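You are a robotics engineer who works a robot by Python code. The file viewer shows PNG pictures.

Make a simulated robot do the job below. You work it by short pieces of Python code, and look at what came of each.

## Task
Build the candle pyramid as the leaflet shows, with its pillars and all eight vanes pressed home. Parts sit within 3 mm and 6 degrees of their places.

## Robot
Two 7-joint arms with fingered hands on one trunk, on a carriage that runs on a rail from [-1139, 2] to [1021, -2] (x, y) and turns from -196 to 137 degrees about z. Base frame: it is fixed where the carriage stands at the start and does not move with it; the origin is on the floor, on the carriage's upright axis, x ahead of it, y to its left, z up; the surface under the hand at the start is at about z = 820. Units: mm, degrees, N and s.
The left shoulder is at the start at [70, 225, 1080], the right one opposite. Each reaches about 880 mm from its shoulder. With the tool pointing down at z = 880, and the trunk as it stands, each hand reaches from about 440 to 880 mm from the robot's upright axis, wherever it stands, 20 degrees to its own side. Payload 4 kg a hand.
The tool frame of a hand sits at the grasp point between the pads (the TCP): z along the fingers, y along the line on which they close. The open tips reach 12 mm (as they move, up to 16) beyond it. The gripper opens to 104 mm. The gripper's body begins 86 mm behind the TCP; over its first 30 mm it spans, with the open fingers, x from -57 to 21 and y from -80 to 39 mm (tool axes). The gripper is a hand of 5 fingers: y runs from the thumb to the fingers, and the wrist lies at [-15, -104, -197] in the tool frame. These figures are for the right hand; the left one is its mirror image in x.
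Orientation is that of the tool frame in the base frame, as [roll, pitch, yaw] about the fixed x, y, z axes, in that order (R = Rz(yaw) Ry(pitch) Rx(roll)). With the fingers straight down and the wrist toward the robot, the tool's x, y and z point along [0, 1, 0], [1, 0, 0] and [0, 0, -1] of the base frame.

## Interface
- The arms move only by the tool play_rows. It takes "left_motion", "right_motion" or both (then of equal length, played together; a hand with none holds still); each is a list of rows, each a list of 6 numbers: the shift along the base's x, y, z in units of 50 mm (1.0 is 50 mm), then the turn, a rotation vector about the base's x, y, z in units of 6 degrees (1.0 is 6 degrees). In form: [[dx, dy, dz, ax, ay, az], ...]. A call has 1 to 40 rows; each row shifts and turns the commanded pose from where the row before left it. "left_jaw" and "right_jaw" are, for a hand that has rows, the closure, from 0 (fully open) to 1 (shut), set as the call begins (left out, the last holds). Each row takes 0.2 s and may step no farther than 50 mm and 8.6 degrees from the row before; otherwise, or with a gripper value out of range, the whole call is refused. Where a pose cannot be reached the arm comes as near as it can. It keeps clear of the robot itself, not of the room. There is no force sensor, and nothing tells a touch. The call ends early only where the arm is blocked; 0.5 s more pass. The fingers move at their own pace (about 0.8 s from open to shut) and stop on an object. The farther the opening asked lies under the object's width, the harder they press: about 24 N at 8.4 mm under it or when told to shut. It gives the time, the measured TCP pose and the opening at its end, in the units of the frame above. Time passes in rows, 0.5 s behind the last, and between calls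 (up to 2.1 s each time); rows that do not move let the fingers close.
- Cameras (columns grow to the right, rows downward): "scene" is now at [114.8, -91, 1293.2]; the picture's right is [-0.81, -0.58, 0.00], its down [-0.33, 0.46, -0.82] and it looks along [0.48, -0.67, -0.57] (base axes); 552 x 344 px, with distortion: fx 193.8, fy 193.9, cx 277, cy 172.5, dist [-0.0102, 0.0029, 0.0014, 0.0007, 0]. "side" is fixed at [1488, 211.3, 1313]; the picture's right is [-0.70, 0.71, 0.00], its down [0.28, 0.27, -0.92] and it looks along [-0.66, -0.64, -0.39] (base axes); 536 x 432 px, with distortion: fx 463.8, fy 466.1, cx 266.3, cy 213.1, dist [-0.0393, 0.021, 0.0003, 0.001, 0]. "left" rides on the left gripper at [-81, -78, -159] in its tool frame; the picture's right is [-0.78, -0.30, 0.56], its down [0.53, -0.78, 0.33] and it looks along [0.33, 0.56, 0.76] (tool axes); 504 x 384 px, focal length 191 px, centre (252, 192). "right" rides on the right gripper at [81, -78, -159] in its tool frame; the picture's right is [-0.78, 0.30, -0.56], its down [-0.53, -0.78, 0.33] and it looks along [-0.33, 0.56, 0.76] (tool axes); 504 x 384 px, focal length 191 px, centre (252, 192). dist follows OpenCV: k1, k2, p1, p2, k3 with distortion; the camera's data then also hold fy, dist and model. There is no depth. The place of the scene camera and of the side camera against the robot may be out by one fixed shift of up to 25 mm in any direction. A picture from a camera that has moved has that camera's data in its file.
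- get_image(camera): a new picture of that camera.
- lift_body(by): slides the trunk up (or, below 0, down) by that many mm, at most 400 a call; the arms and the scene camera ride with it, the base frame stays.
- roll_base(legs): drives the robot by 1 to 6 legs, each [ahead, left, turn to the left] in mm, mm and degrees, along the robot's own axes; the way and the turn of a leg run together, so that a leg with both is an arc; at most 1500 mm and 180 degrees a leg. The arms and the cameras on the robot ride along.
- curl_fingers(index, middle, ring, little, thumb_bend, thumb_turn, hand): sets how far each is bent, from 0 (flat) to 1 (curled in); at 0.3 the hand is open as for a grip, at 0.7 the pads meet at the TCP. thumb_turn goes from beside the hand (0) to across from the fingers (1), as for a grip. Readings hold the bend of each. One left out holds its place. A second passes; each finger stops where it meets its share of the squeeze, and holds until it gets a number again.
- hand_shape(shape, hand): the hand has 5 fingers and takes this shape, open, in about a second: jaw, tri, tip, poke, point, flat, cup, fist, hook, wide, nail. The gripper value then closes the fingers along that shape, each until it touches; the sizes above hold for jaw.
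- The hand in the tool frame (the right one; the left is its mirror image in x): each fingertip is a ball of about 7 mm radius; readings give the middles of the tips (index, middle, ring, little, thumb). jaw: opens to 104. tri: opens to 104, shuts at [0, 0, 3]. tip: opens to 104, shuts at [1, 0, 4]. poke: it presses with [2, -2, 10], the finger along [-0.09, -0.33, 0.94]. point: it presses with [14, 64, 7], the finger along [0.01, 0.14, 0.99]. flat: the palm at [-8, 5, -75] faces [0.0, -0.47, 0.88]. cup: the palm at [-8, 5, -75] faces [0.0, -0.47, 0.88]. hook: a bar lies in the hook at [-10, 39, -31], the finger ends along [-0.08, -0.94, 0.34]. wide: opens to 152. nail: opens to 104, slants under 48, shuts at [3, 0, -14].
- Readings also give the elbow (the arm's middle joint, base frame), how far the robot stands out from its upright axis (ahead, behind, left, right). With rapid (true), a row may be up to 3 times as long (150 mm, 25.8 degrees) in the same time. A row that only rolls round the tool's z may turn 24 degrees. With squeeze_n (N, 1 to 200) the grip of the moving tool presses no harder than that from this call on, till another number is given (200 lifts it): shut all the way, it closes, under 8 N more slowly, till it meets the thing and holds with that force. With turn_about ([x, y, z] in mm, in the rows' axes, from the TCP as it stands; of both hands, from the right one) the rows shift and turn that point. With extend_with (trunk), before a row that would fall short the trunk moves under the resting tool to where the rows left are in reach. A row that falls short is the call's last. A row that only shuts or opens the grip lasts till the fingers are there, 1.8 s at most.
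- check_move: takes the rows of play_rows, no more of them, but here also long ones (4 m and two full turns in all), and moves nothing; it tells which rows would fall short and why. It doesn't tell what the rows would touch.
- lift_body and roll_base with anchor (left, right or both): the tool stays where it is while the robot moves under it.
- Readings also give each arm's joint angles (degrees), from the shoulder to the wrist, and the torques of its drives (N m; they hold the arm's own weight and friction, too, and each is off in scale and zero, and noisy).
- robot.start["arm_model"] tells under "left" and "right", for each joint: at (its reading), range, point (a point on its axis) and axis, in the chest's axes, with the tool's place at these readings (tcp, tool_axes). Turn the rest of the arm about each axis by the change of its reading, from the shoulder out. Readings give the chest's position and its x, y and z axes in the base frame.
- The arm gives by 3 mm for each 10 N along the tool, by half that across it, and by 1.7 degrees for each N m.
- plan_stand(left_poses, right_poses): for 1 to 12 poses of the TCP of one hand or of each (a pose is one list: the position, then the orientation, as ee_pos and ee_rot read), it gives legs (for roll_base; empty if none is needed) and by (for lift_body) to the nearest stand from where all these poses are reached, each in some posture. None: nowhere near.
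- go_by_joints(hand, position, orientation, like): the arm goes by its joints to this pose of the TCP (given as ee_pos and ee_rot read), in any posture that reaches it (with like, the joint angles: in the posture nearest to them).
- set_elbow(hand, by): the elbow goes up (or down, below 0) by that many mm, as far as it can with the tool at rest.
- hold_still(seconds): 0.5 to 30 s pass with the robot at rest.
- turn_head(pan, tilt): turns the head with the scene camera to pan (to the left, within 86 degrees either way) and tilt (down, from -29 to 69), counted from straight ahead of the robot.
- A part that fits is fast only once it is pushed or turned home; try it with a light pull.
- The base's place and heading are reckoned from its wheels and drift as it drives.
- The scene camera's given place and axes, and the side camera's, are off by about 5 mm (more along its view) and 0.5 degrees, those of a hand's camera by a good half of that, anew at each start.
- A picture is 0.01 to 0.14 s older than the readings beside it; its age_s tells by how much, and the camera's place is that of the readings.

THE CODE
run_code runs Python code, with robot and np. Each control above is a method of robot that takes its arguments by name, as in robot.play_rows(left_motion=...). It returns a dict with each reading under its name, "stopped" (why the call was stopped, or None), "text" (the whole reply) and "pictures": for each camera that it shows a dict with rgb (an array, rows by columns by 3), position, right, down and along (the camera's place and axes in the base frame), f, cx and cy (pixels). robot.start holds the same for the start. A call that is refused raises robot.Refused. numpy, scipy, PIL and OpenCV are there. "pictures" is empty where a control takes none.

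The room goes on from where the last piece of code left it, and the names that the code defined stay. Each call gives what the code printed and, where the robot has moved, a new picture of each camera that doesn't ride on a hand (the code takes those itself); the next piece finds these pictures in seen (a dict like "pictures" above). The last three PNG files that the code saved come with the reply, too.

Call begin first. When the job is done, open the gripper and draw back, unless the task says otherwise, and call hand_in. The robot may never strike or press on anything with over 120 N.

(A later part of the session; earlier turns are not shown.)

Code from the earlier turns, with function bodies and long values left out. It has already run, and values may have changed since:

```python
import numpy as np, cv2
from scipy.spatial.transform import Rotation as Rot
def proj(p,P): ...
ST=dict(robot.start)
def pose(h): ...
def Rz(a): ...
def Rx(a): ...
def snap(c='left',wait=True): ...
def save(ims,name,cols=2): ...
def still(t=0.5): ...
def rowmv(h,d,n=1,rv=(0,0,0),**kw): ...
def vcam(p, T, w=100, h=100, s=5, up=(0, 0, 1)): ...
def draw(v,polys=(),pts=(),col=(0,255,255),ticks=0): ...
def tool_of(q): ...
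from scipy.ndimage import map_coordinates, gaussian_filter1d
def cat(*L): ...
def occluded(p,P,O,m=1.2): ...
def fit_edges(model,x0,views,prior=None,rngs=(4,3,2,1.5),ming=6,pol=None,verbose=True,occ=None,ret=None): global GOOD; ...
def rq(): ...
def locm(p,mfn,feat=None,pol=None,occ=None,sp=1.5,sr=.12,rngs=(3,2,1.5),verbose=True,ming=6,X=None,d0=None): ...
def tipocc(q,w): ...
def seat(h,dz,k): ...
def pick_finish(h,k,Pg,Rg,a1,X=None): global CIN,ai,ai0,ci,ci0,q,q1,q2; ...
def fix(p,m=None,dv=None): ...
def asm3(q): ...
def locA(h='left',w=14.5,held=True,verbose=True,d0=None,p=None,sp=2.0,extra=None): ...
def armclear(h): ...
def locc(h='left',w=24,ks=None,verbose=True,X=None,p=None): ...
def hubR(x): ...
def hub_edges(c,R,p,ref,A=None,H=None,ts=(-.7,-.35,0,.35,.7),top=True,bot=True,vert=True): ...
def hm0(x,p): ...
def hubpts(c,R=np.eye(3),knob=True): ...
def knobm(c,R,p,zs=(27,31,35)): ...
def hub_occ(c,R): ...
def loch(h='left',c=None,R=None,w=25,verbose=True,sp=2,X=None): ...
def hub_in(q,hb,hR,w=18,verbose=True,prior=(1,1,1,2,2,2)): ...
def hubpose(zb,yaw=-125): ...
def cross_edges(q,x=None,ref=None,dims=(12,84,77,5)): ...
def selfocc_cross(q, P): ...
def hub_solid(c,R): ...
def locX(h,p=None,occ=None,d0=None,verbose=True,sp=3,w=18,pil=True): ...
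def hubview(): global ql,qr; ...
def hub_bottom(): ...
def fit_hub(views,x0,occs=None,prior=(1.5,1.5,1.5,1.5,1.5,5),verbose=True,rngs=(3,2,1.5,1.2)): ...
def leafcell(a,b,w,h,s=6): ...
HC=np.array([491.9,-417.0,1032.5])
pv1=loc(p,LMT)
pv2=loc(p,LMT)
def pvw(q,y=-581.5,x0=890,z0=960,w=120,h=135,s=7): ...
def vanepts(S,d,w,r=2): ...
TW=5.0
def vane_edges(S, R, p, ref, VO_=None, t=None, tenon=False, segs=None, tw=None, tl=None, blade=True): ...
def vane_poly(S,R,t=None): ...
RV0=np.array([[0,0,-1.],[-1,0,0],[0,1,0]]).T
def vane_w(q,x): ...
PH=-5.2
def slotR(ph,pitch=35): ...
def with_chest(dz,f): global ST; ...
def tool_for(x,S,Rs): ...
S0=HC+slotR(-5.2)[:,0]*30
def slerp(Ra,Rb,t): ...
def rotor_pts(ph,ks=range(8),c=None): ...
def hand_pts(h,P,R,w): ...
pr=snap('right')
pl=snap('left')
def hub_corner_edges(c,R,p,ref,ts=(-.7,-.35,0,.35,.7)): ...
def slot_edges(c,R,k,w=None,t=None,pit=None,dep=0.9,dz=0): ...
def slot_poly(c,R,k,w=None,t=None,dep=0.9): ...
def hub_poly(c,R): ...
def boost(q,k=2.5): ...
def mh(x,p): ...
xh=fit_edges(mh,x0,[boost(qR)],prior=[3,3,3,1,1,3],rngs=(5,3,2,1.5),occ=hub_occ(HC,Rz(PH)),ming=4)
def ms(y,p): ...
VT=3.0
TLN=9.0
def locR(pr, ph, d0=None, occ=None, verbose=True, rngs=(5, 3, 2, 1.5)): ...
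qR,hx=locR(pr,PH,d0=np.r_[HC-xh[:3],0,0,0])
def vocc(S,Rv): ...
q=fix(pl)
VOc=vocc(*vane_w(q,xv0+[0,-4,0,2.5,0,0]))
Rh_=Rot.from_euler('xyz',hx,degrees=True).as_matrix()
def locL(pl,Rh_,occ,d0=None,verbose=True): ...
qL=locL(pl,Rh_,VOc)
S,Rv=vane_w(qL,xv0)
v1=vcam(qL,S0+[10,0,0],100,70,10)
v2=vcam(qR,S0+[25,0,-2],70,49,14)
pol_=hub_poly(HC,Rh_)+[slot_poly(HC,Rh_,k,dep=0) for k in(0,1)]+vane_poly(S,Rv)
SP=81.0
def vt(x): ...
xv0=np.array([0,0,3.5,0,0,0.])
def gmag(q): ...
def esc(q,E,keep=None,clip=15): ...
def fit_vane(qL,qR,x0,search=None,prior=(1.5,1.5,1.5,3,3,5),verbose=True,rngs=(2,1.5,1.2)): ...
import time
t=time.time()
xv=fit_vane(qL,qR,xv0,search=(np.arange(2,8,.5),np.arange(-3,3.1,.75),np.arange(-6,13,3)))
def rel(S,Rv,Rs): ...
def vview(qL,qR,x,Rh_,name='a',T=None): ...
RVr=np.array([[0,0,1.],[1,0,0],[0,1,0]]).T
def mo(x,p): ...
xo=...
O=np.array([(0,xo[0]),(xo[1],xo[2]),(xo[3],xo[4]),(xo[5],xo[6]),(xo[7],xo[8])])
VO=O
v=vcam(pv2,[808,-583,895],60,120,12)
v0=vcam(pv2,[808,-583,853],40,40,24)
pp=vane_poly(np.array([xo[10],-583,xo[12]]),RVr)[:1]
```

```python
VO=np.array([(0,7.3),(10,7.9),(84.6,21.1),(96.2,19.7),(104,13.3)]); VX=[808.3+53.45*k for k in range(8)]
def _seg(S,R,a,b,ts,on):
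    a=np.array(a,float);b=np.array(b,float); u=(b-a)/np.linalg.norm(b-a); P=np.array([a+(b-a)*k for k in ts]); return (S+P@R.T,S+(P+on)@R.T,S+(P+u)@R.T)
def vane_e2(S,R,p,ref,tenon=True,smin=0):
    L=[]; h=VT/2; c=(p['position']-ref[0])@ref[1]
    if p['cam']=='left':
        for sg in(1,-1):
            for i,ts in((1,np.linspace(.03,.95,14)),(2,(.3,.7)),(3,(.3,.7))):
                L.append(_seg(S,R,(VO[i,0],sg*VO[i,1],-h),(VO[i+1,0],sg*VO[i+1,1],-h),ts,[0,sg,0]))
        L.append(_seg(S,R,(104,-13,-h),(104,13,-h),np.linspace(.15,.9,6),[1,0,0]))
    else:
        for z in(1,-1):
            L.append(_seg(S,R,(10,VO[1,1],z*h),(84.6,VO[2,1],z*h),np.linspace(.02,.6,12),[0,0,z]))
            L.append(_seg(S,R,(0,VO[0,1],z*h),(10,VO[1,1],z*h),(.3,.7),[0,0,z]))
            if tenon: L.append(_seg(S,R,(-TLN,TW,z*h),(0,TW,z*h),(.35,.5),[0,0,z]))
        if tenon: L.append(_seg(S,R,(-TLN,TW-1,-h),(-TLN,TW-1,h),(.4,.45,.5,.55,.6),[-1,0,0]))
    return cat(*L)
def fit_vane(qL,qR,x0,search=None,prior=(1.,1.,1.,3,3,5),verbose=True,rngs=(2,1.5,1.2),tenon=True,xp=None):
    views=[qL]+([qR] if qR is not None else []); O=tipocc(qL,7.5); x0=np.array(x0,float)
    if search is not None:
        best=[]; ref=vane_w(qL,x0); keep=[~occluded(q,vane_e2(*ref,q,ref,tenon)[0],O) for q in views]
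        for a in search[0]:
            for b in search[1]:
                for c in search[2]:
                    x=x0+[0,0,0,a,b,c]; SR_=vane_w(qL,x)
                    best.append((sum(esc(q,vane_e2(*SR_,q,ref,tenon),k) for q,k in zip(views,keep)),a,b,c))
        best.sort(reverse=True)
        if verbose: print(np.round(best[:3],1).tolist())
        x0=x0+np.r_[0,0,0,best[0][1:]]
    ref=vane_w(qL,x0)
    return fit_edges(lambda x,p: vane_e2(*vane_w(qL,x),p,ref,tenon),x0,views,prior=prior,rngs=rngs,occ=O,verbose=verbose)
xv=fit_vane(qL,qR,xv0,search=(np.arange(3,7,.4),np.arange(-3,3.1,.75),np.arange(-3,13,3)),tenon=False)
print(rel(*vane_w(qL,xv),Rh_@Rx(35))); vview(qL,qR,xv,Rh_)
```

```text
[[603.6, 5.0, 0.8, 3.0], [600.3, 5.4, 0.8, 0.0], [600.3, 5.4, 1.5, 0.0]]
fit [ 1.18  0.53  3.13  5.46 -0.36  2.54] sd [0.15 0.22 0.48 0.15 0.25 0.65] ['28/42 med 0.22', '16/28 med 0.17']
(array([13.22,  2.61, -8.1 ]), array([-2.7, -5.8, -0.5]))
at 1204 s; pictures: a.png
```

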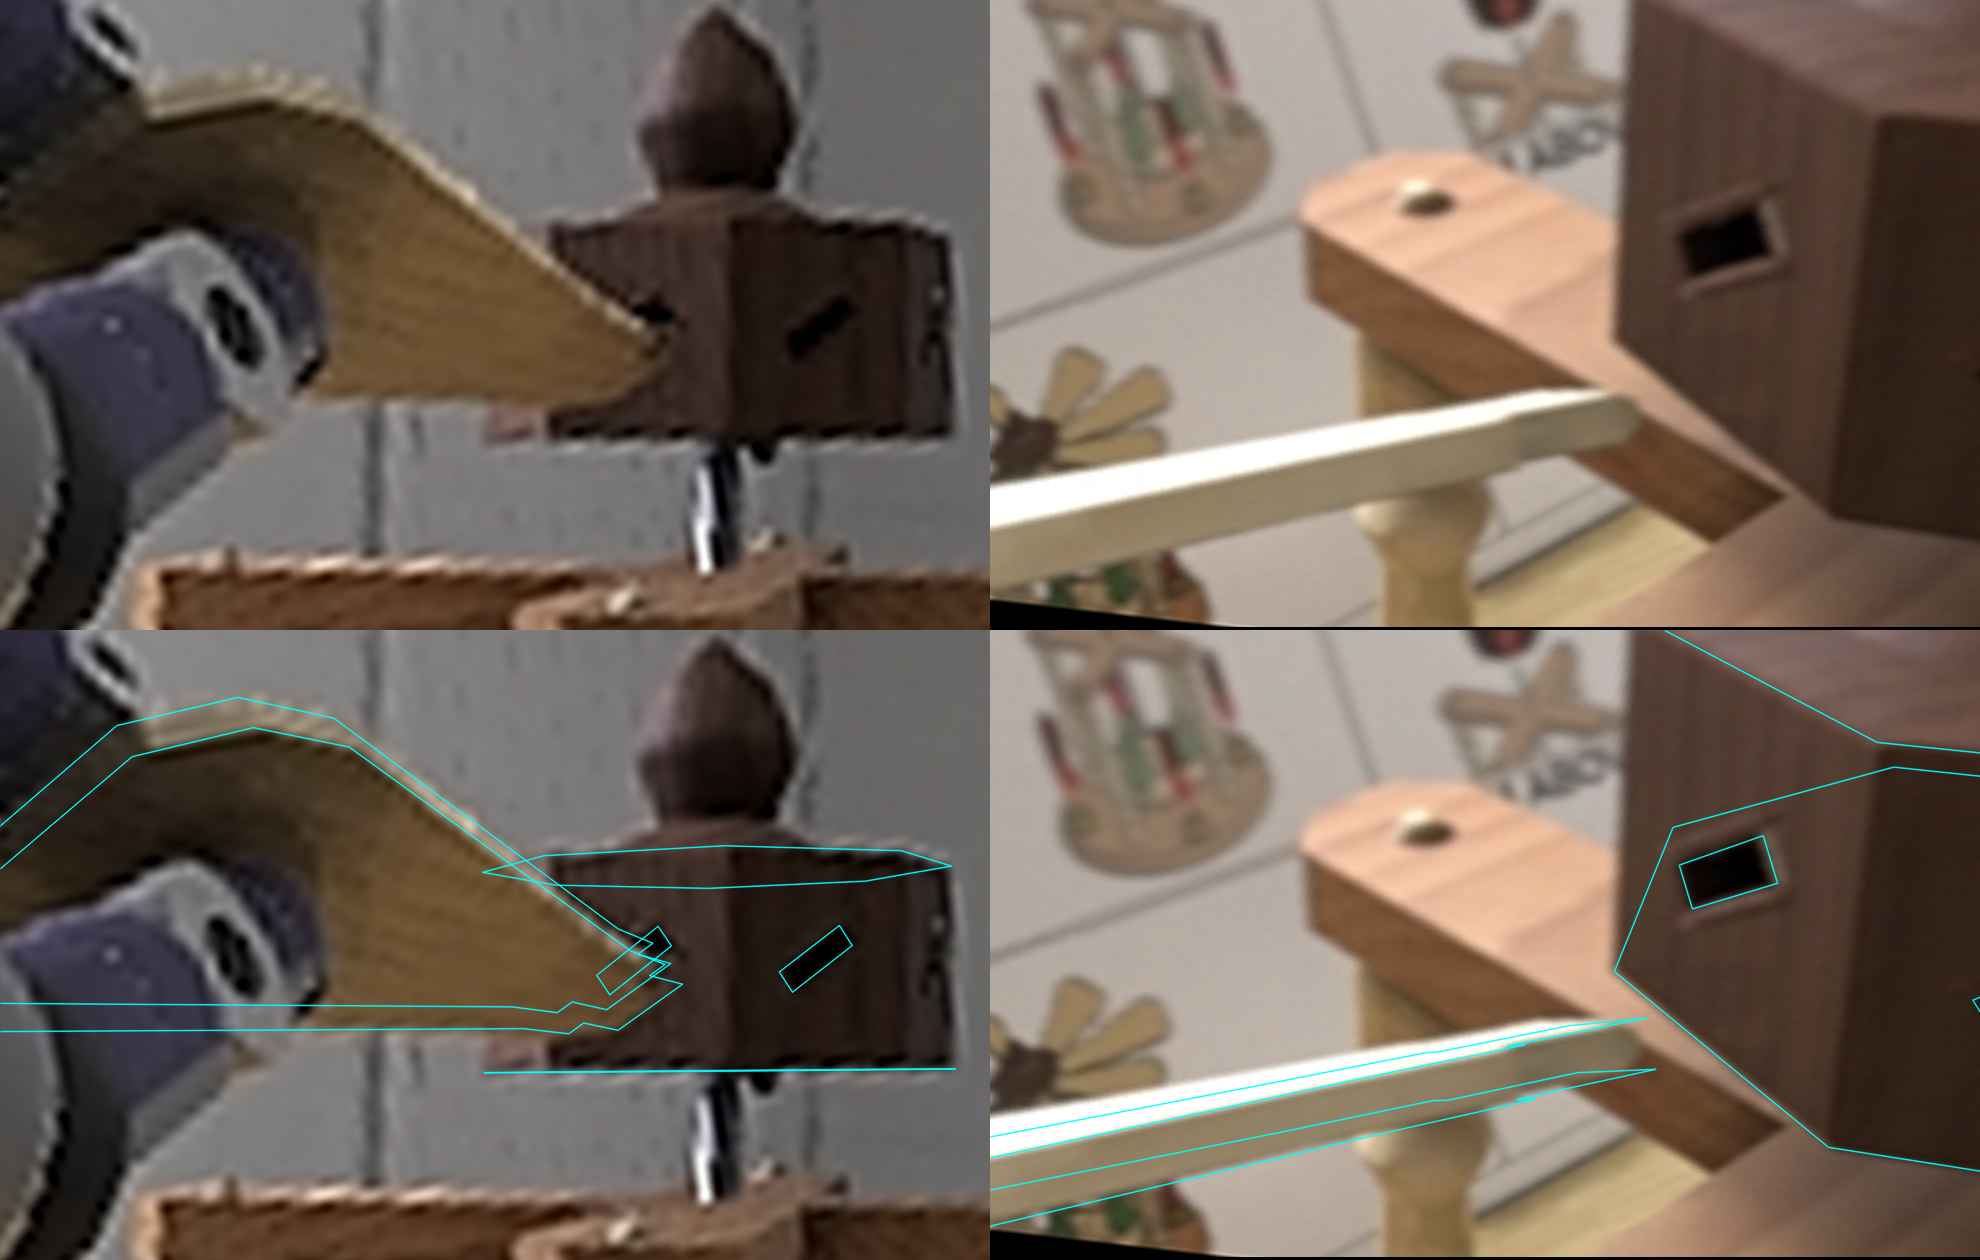

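```python
def vane_e2(S,R,p,ref,tenon=True,smin=0):
    L=[]; h=VT/2; c=(p['position']-ref[0])@ref[1]
    if p['cam']=='left':
        for sg in(1,-1):
            for i,ts in((1,np.linspace(.03,.95,14)),(2,(.3,.7)),(3,(.3,.7))):
                L.append(_seg(S,R,(VO[i,0],sg*VO[i,1],-h),(VO[i+1,0],sg*VO[i+1,1],-h),ts,[0,sg,0]))
        L.append(_seg(S,R,(104,-13,-h),(104,13,-h),np.linspace(.15,.9,6),[1,0,0]))
    else:
        for z in(1,-1):
            L.append(_seg(S,R,(10,VO[1,1],z*h),(84.6,VO[2,1],z*h),np.linspace(.02,.6,12),[0,0,z]))
            L.append(_seg(S,R,(0,VO[0,1],z*h),(10,VO[1,1],z*h),(.3,.7),[0,0,z]))
            if tenon: L.append(_seg(S,R,(-TLN,TW,z*h),(0,TW,z*h),(.35,.5),[0,0,z]))
        if c[2]>9: L.append(_seg(S,R,(10,-VO[1,1],h),(84.6,-VO[2,1],h),np.linspace(.1,.7,12),[0,0,1]))
        if tenon: L.append(_seg(S,R,(-TLN,TW-1,-h),(-TLN,TW-1,h),(.4,.45,.5,.55,.6),[-1,0,0]))
    return cat(*L)
xv=fit_vane(qL,qR,xv0+[0,0,0,5.2,0,5],rngs=(3,2,1.5,1.2),tenon=False); print(rel(*vane_w(qL,xv),Rh_@Rx(35)))
def vcorr(qL,x,Rs,gap,off=(0,0)):
    # shift and turn of the TCP that puts the tenon tip at gap in front of the slot
    P,R=tool_of(qL); Pt,Rt=tool_for(x,HC+Rs@[30+TLN+gap,off[0],off[1]],Rs)
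    return Pt-P,np.degrees(Rot.from_matrix(Rt@R.T).as_rotvec())
Rs=Rh_@Rx(35); dP,rv=vcorr(qL,xv,Rs,7); print(dP,rv)
rowmv('left',dP,5,rv); rowmv('right',Rs[:,2]*9,2); still(0.7)
pl=snap('left'); pr=snap('right')
qR,hx=locR(pr,hx[2],d0=qR['dv'],occ=vocc(HC+Rs[:,0]*46,Rs)); Rh_=Rot.from_euler('xyz',hx,degrees=True).as_matrix(); Rs=Rh_@Rx(35)
qL=locL(pl,Rh_,vocc(HC+Rs[:,0]*46,Rs),d0=qL['dv'])
xv=fit_vane(qL,qR,xv,search=(np.arange(-1.5,1.6,.3),[0],[-2,0,2]),tenon=False); print(rel(*vane_w(qL,xv),Rs)); vview(qL,qR,xv,Rh_)
```

```text
fit [1.01 1.44 4.02 5.95 1.03 5.65] sd [0.14 0.07 0.31 0.08 0.21 0.11] ['28/42 med 0.11', '23/40 med 0.20']
(array([12.41,  0.33, -7.87]), array([-5.8, -6.3,  0.9]))
[-5.03  0.03 -3.06] [6.27 5.14 2.95]
fit [ 492.58 -417.75 1032.45    0.64    0.25   -5.11] sd [0.12 0.15 0.09 0.11 0.1  0.15] ['39/75 med 0.22']
locm left [-3.08  1.92  1.72  0.22 -0.25 -0.03] sd [0.3  0.32 0.32] n 250 0 med 0.29
[[609.0, 0.3, 0.0, 2.0], [594.4, 0.6, 0.0, 0.0], [570.8, 0.9, 0.0, 0.0]]
fit [0.35 0.51 3.01 5.71 1.2  5.9 ] sd [0.16 0.11 0.36 0.12 0.22 0.14] ['27/42 med 0.11', '19/40 med 0.23']
(array([ 6.31, -0.17,  0.01]), array([-0.4,  0. ,  0.7]))
at 1207 s; pictures: scene, side, a.png
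```

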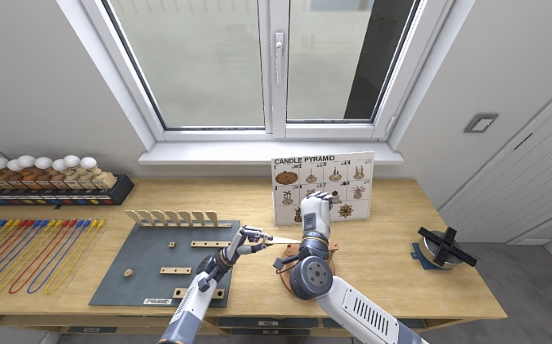

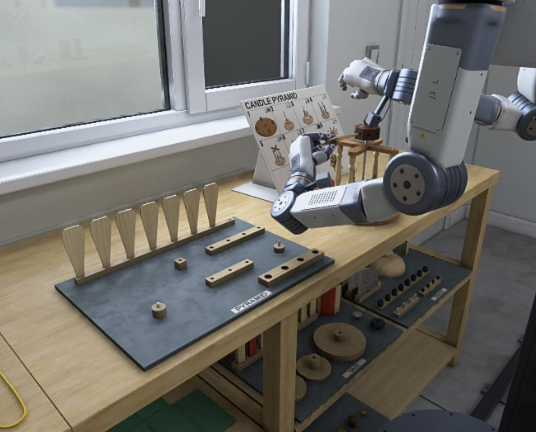

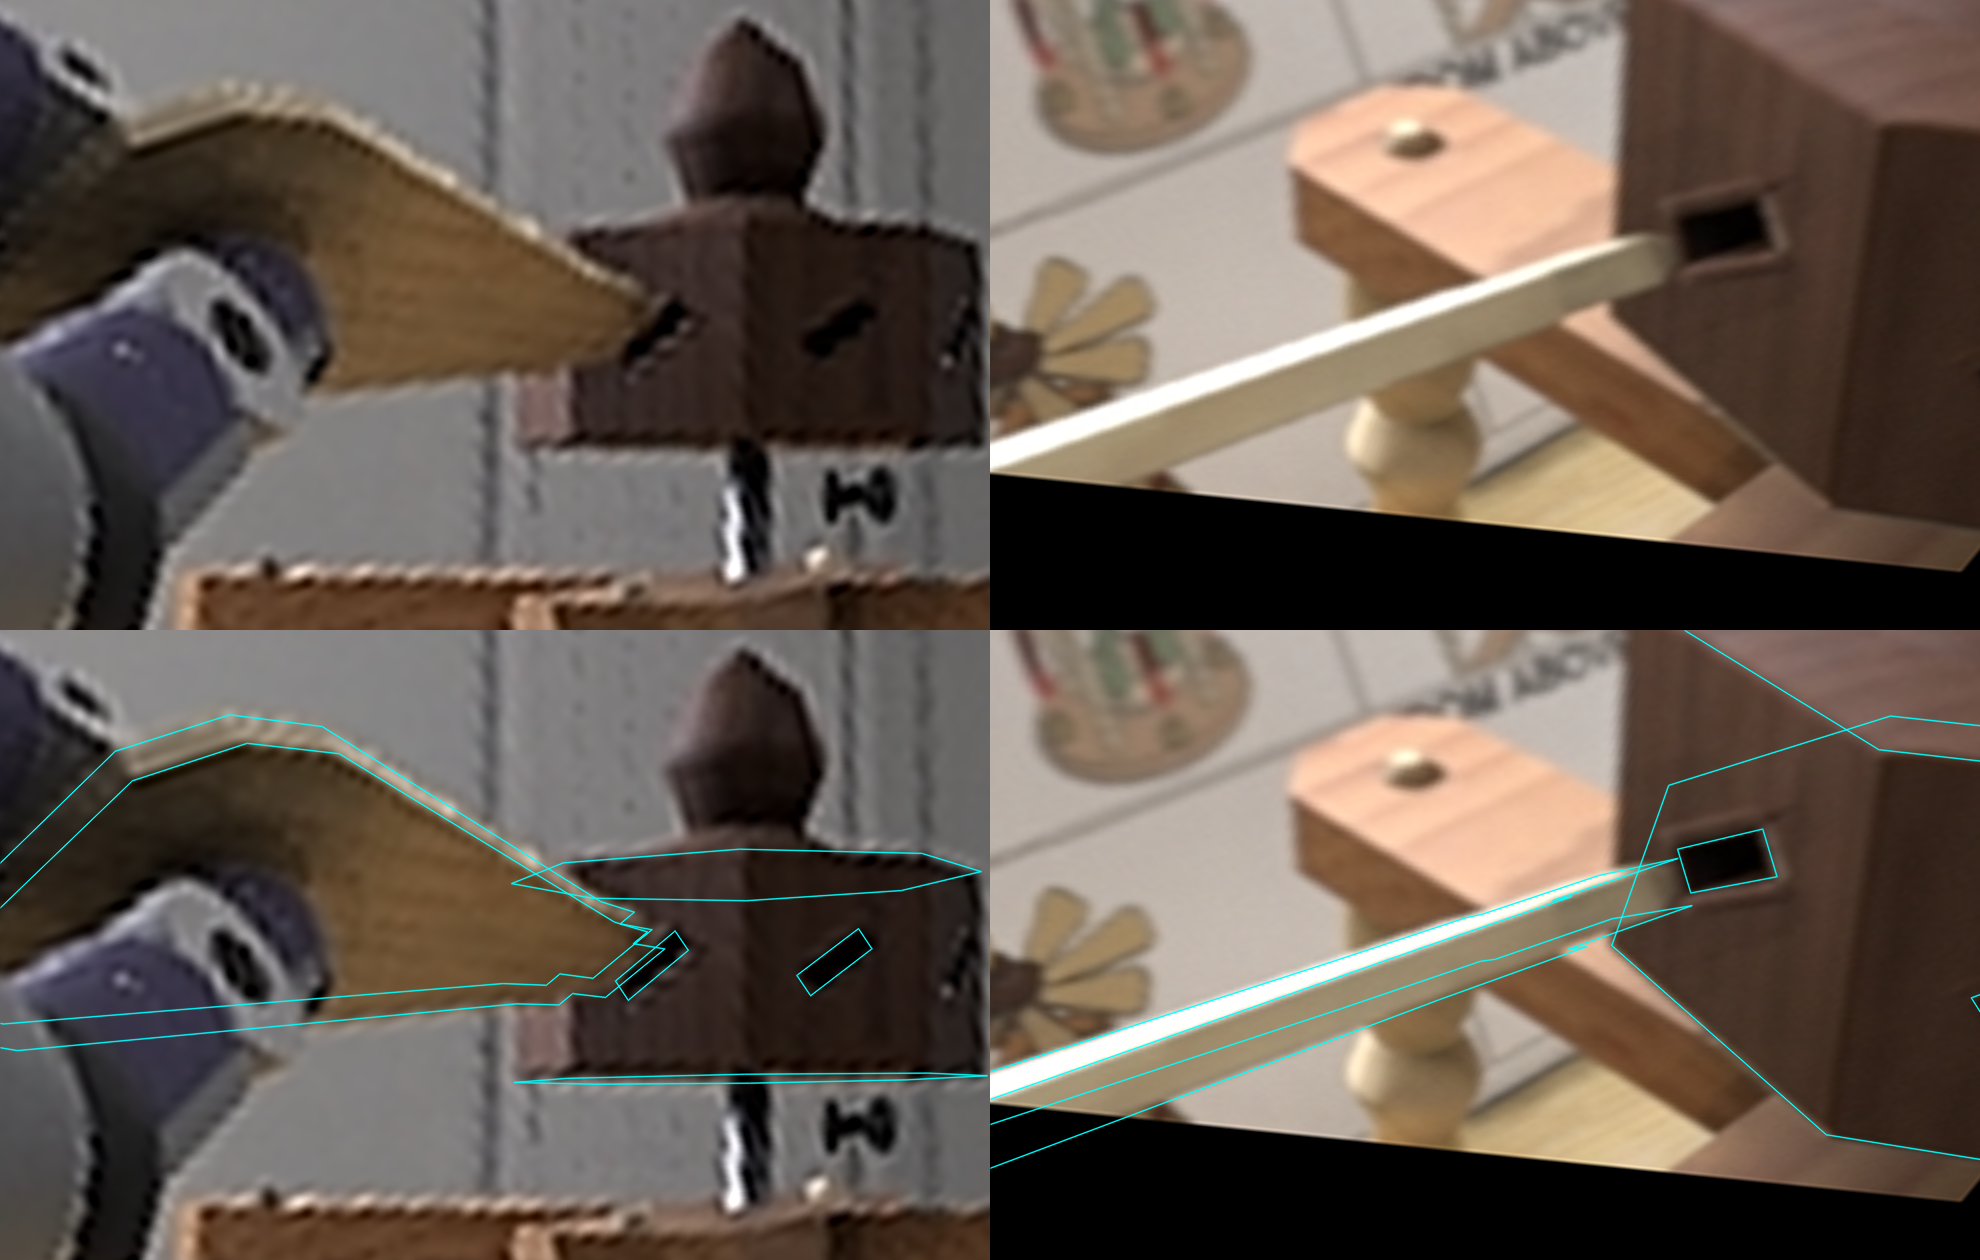

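```python
def locL(pl,Rh_,occ,d0=None,verbose=True):
    O=np.r_[tipocc(fix(pl,dv=d0),7.5),occ,hub_occ(HC,Rh_)]; ref=(HC,Rh_)
    def m(q):
        P,Po,Pt=cross_edges(q); k=~selfocc_cross(q,P); h=hub_edges(HC,Rh_,q,ref); s=slot_edges(HC,Rh_,1,dep=0.2)
        return cat((P[k],Po[k],Pt[k]),asm3(q),h,h,h,s)
    return locm(pl,m,None,None,O,sp=2.5,sr=.15,rngs=(2.5,2,1.5,1.2,1.2),verbose=verbose,ming=6,d0=d0)
EXO=np.zeros((0,4))
def vlook(search=True,tenon=False,name='a',verbose=False,wait=0.5):
    global pl,pr,qR,qL,hx,Rh_,Rs,xv
    if wait: still(wait)
    pl=snap('left'); pr=snap('right'); vo=np.r_[vocc(*vane_w(fix(pl,dv=qL['dv']),xv)),EXO]
    qR,hx=locR(pr,hx[2],d0=qR['dv'],occ=vo,verbose=verbose); Rh_=Rot.from_euler('xyz',hx,degrees=True).as_matrix(); Rs=Rh_@Rx(35)
    qL=locL(pl,Rh_,vo,d0=qL['dv'],verbose=verbose)
    xv=fit_vane(qL,qR,xv,search=(np.arange(-1.5,1.6,.3),[0],[-1.5,0,1.5]) if search else None,tenon=tenon,verbose=verbose)
    r=rel(*vane_w(qL,xv),Rs); print('tip',r[0],'ang',r[1],'hub',hx.round(1),'dvR',qR['dv'][:3].round(1),'dvL',qL['dv'][:3].round(1),'xv',xv.round(1))
    if name: vview(qL,qR,xv,Rh_,name)
    return r
rowmv('left',-Rs[:,0]*4,4); r=vlook()
```

```text
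tip [ 2.84 -0.68  0.36] ang [-1.1 -0.1  1.2] hub [ 0.6  0.2 -5. ] dvR [-1.1  2.8  0.1] dvL [-3.9  1.3  2.7] xv [-0.3  0.1  1.3  5.5  1.6  6.7]
at 1209 s; pictures: scene, side, a.png
```

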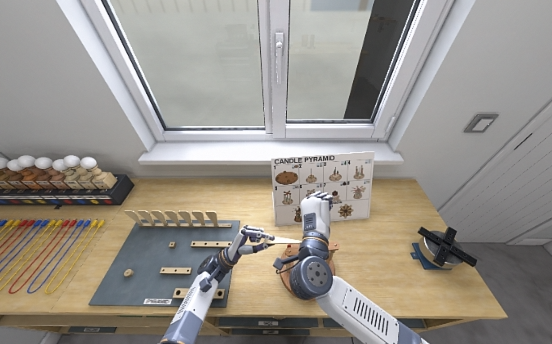

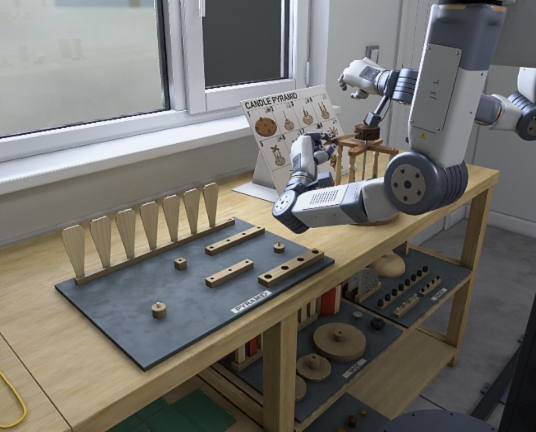

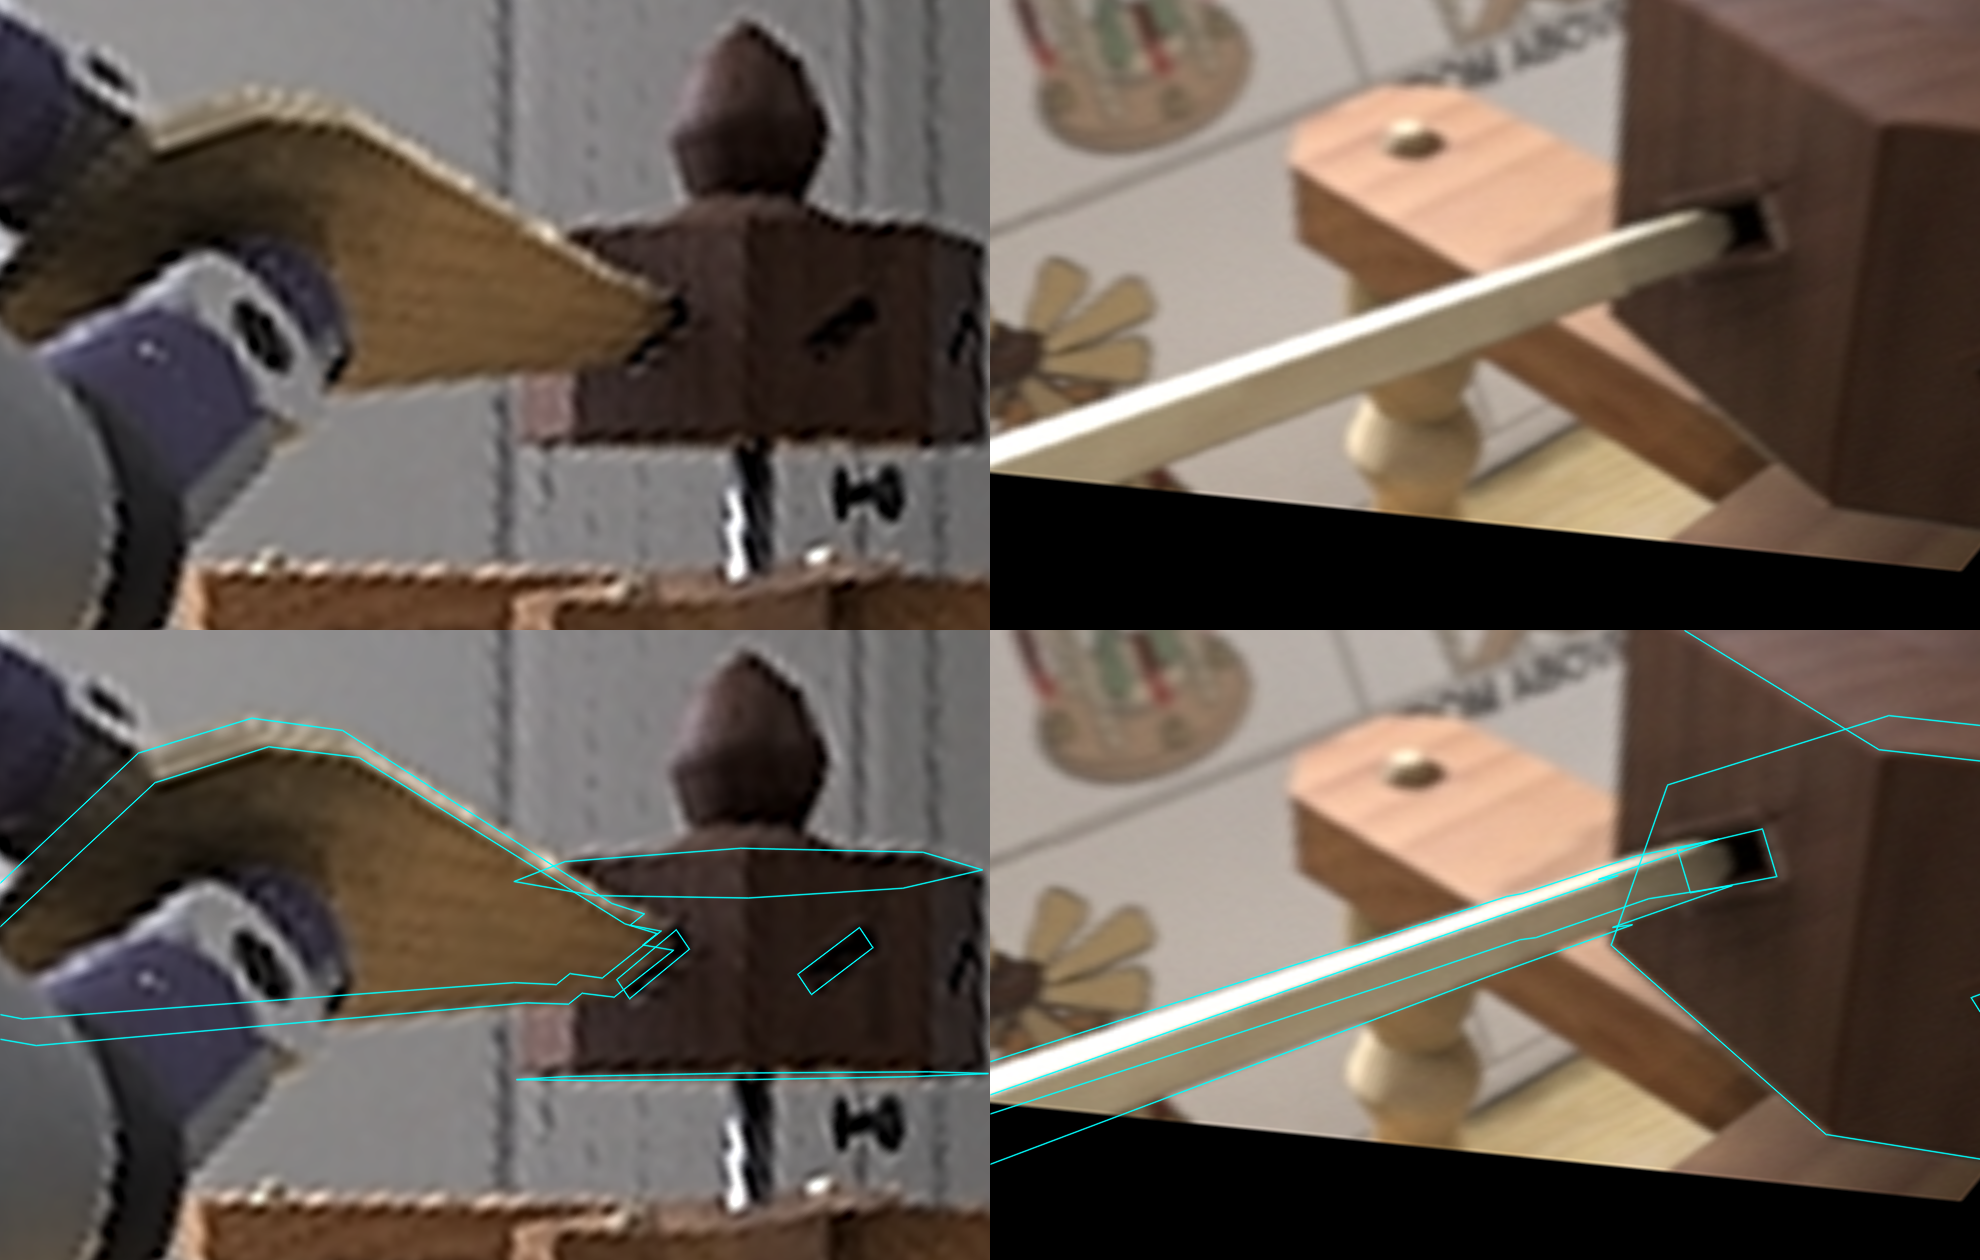

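```python
def zoomR(q0,p=None,w=36,h=24,s=18,T=None):
    p=snap('right') if p is None else p; q=fix(p,dv=q0['dv']); return vcam(q,HC+Rs[:,0]*35 if T is None else T,w,h,s)['rgb']
qR0=qR; ims=[]; d0=qR['dv'][:3].copy()
for i in range(4):
    rowmv('left',-Rs[:,0]*2+(Rs[:,1]*0.4 if i==0 else 0),3); r=vlook(name=None,search=False); ims.append(zoomR(qR0,pr))
    mvd=(d0-qR['dv'][:3])@Rz(hx[2]); print('  hub moved',mvd.round(2),pose('left')[0])
    if mvd[0]<-1.2: break
save(ims,'a',cols=2)
```

```text
tip [ 1.21  0.27 -0.23] ang [0.2 0.3 1.4] hub [ 0.6  0.2 -5.1] dvR [-1.1  2.7  0.1] dvL [-4.5  0.9  3.3] xv [-0.5 -0.6  0.4  5.   1.6  5.5]
  hub moved [-0.03  0.09  0.01] [ 615.4 -428.2 1031.1]
tip [ 0.46  1.83 -0.5 ] ang [-2.8  1.2  0.6] hub [ 1.  -0.1 -5.3] dvR [0.4 3.5 0.1] dvL [-4.1  1.2  4.1] xv [-0.2 -1.5 -0.3  4.5  0.5  8. ]
  hub moved [-1.46 -0.86 -0.04] [ 616.2 -426.9 1030.4]
at 1211 s; pictures: scene, side, a.png
```

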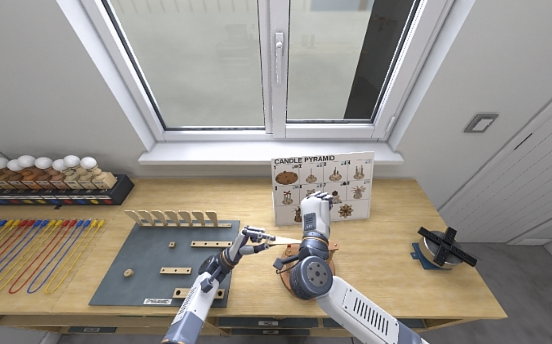

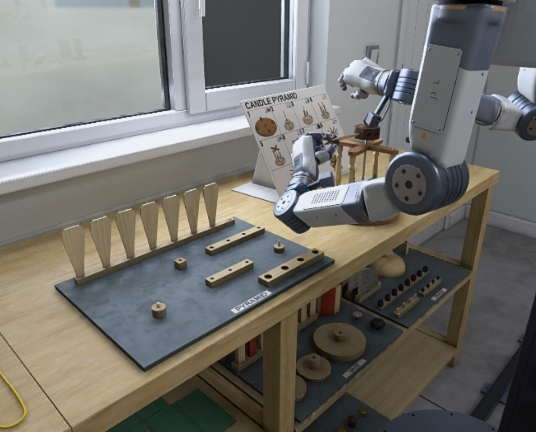

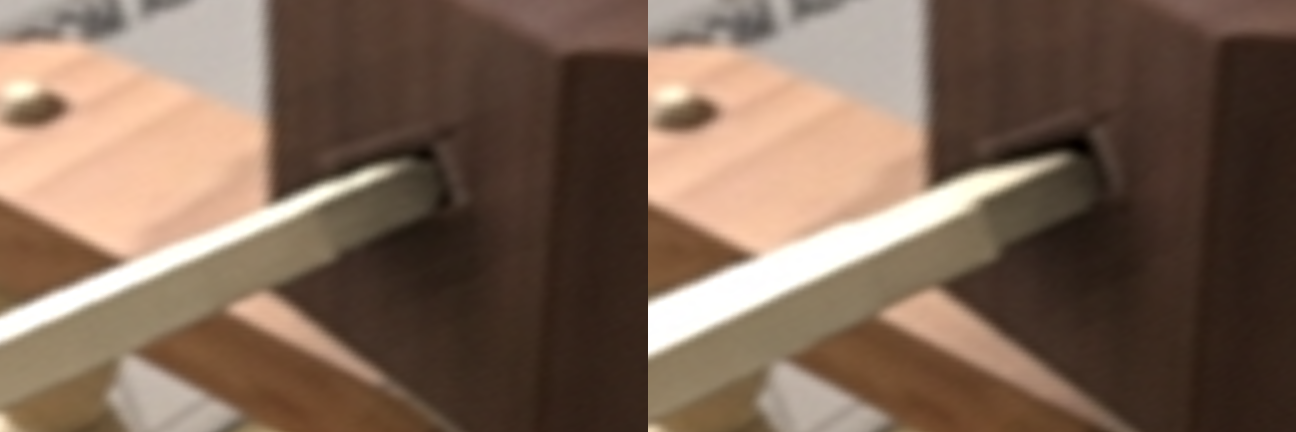

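```python
def fit_joint(qL,qR,x0,Rh_,prior=(.7,.7,.5,3,3,5,2,2,2),rngs=(2,1.5,1.2),verbose=False,tenon=True,occ=None):
    ref=vane_w(qL,x0); href=(HC,Rh_); O=tipocc(qL,7.5)
    Oh=np.r_[vocc(*ref),hub_occ(HC,Rh_),EXO]
    def hm(c,p): return cat(hub_edges(c,Rh_,p,href),slot_edges(c,Rh_,1,dep=0.2))
    kh=~occluded(qL,hm(HC,qL)[0],Oh)
    def m(y,p):
        S,R=vane_w(qL,y[:6])
        if p['cam']=='left':
            H=hm(HC-y[6:],p); return cat(vane_e2(S,R,p,ref,tenon),tuple(a[kh] for a in H))
        return vane_e2(S+y[6:],R,p,ref,tenon)
    y=fit_edges(m,np.r_[x0,0,0,0],[qL,qR],prior=prior,rngs=rngs,occ=O,verbose=verbose)
    d=qL['dv'].copy(); d[:3]+=y[6:]; return fix(qL['raw'],dv=d),y[:6]
def vview(qL,qR,x,Rh_,name='a',T=None):
    S,Rv=vane_w(qL,x); S0=HC+Rh_[:,0]*30
    v1=vcam(qL,S0+Rh_[:,0]*25,90,50,11); v2=vcam(qR,S0+Rh_[:,0]*7,33,18.3,30)
    pol_=hub_poly(HC,Rh_)[:2]+[slot_poly(HC,Rh_,k,dep=0) for k in(0,1)]+vane_poly(S,Rv)
    save([v1['rgb'],v2['rgb'],draw(v1,pol_),draw(v2,pol_)],name)
xg=xv.copy(); xg[:3]=[0.3,0.5,3.3]
qL=fix(pl,dv=np.r_[-2,2.5,1,0,0,0]); qL=locm(pl,lambda q: hub_edges(HC,Rh_,q,(HC,Rh_)),None,None,np.r_[vocc(*vane_w(qL,xg)),hub_occ(HC,Rh_)],sp=1.5,sr=.01,d0=qL['dv'])
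xg=fit_vane(qL,qR,xg,search=(np.arange(-2,2.1,.4),[-1,0,1],[-2,0,2,4]),prior=(.7,.7,.5,3,3,5))
qL,xv=fit_joint(qL,qR,xg,Rh_,verbose=True,tenon=False); print(rel(*vane_w(qL,xv),Rs),qL['dv']); vview(qL,qR,xv,Rh_)
```

```text
locm left [-2.34  1.73 -0.98  0.   -0.   -0.  ] sd [1.07 0.3  0.11] n 60 0 med 0.36
[[798.6, 0.8, 1.0, 0.0], [798.0, 0.8, 1.0, 2.0], [793.7, 0.8, 0.0, 0.0]]
fit [0.8  0.36 3.22 5.19 1.49 9.57] sd [0.12 0.06 0.16 0.06 0.19 0.09] ['27/42 med 0.11', '34/49 med 0.08']
fit [ 0.82  0.24  3.57  5.22  1.27  9.53  0.46 -0.28 -0.06] sd [0.18 0.18 0.4  0.08 0.21 0.12 0.75 0.21 0.08] ['102/117 med 0.22', '25/40 med 0.18']
(array([-0.86, -0.24, -0.35]), array([-4.5,  1.2,  0.7])) [-1.88  1.45 -1.04  0.   -0.   -0.  ]
at 1211 s; pictures: a.png
```

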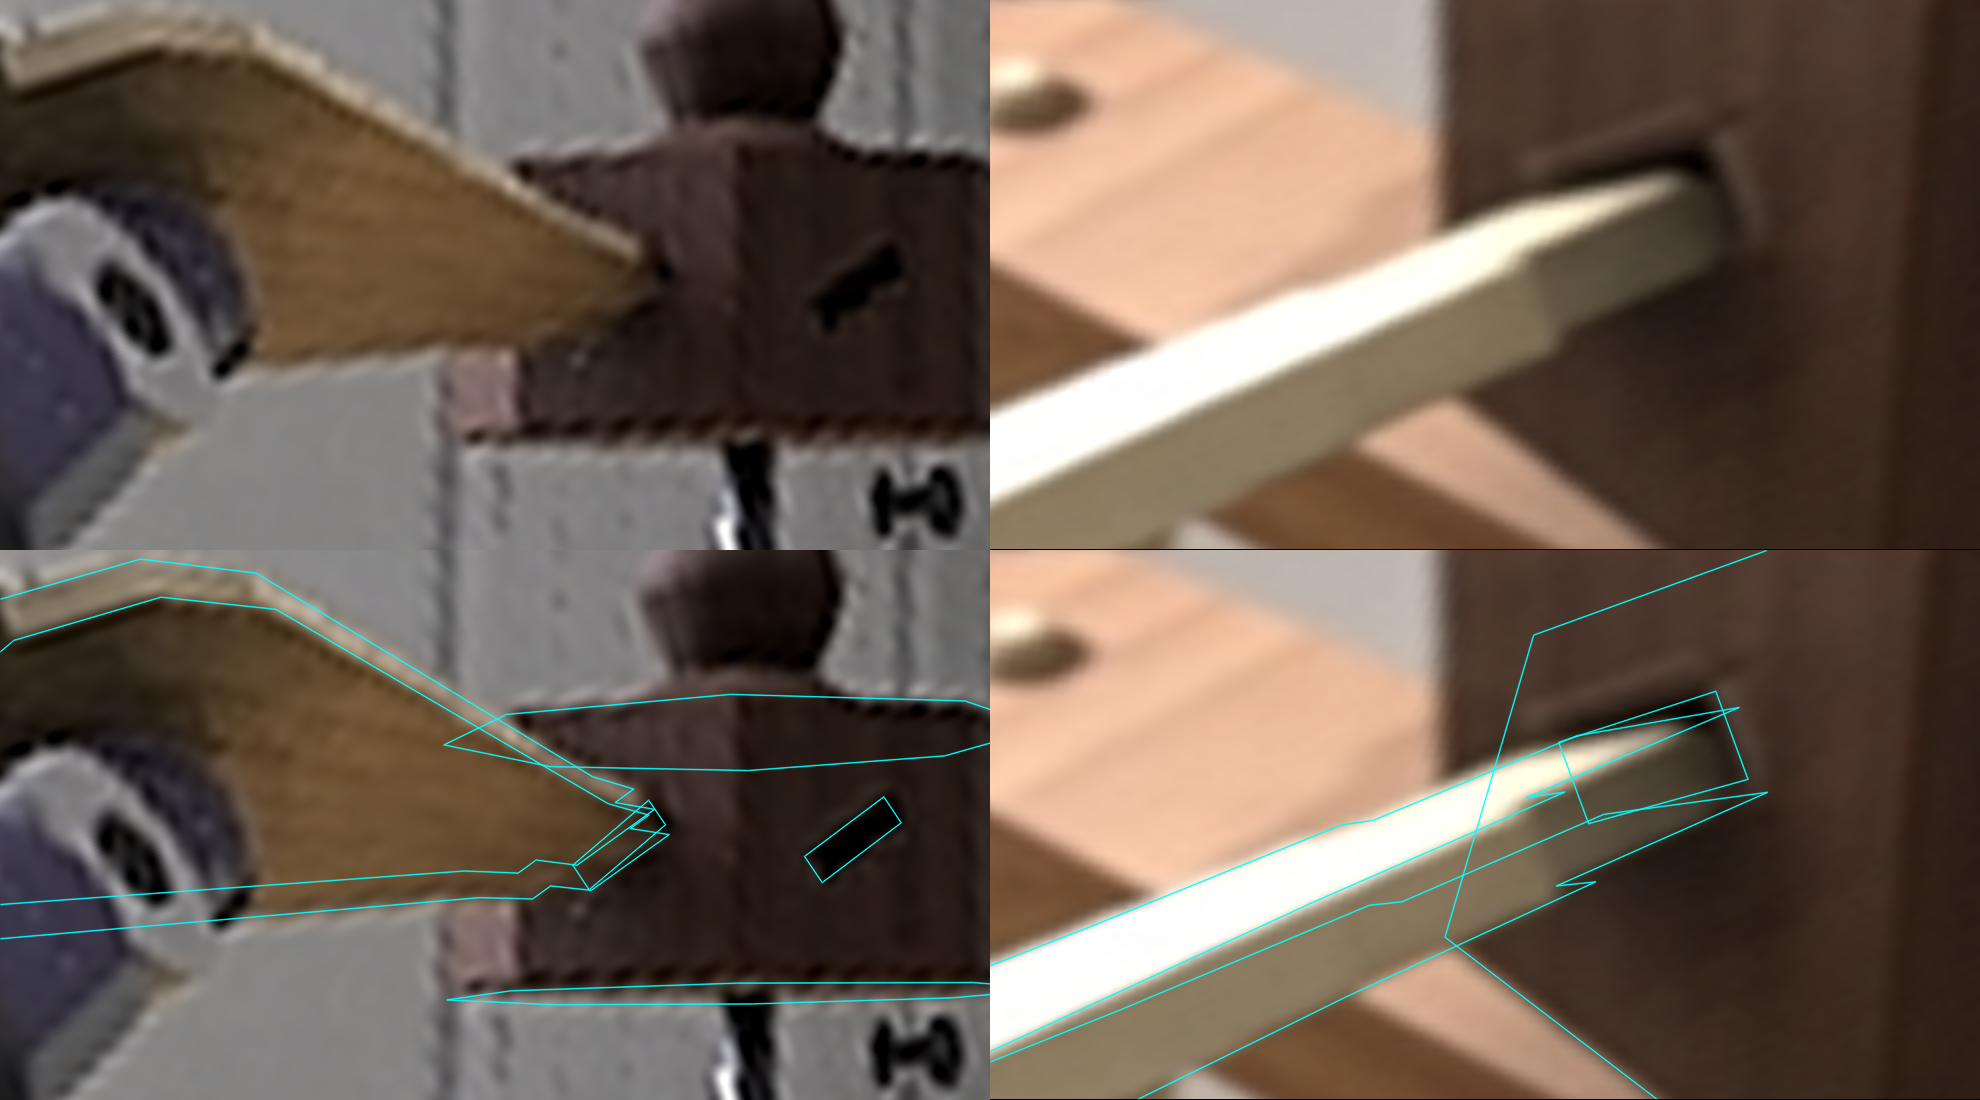

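```python
def vlook(search=True,tenon=False,name='a',verbose=False,wait=0.5):
    global pl,pr,qR,qL,hx,Rh_,Rs,xv
    if wait: still(wait)
    pl=snap('left'); pr=snap('right'); dL=np.r_[qL['dv'][:3],0,0,0]; vo=np.r_[vocc(*vane_w(fix(pl,dv=dL),xv)),EXO]
    qR,hx=locR(pr,hx[2],d0=qR['dv'],occ=vo,verbose=verbose); Rh_=Rot.from_euler('xyz',hx,degrees=True).as_matrix(); Rs=Rh_@Rx(35)
    href=(HC,Rh_)
    q=locm(pl,lambda q: cat(hub_edges(HC,Rh_,q,href),slot_edges(HC,Rh_,1,dep=.2)),None,None,np.r_[vo,hub_occ(HC,Rh_),tipocc(fix(pl,dv=dL),7.5)],sp=50,sr=.001,d0=dL,verbose=False,rngs=(2.5,1.5))
    a=HC-q['position']; a/=np.linalg.norm(a); e=q['dv'][:3]-dL[:3]; e-=a*(e@a); q=fix(pl,dv=np.r_[dL[:3]+e,0,0,0])
    xg=xv.copy(); xg[:3]=[0.5,0.3,3.4]
    xg=fit_vane(q,qR,xg,search=(np.arange(-1.6,1.7,.4),[-1,0,1],[-3,0,3]) if search else None,tenon=False,verbose=verbose,prior=(.7,.7,.5,3,3,5))
    qL,xv=fit_joint(q,qR,xg,Rh_,verbose=verbose,tenon=tenon)
    r=rel(*vane_w(qL,xv),Rs); print('tip',r[0],'ang',r[1],'hub',hx.round(1),'dvR',qR['dv'][:3].round(1),'dvL',qL['dv'][:3].round(1),'xv',xv.round(1),'tips',ST['left_fingertips'][0],ST['left_fingertips'][4])
    if name: vview(qL,qR,xv,Rh_,name)
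    return r
def vmove(dtip=(0,0,0),dang=(0,0,0),n=3):
    # move the tenon tip by dtip and turn the vane about the tip by dang (slot axes)
    S,Rv=vane_w(qL,xv); tip=S-Rv[:,0]*TLN; P,R=tool_of(qL); rv=Rs@np.array(dang,float); Q=Rot.from_rotvec(np.radians(rv)).as_matrix()
    return rowmv('left',tip+Rs@np.array(dtip,float)+Q@(P-tip)-P,n,rv)
vmove([0,0,.4],[3.5,0,0]); r=vlook()
```

```text
tip [ 1.54 -0.04 -0.7 ] ang [1.3 0.8 0.8] hub [ 0.8  0.2 -5.2] dvR [-0.6  3.2  0.1] dvL [ 0.2  2.1 -0.2] xv [1.  0.1 3.2 5.3 1.2 7.4] tips [-0.8, 5.1, 3.3] [0.2, -6.8, 3.4]
at 1213 s; pictures: scene, side, a.png
```

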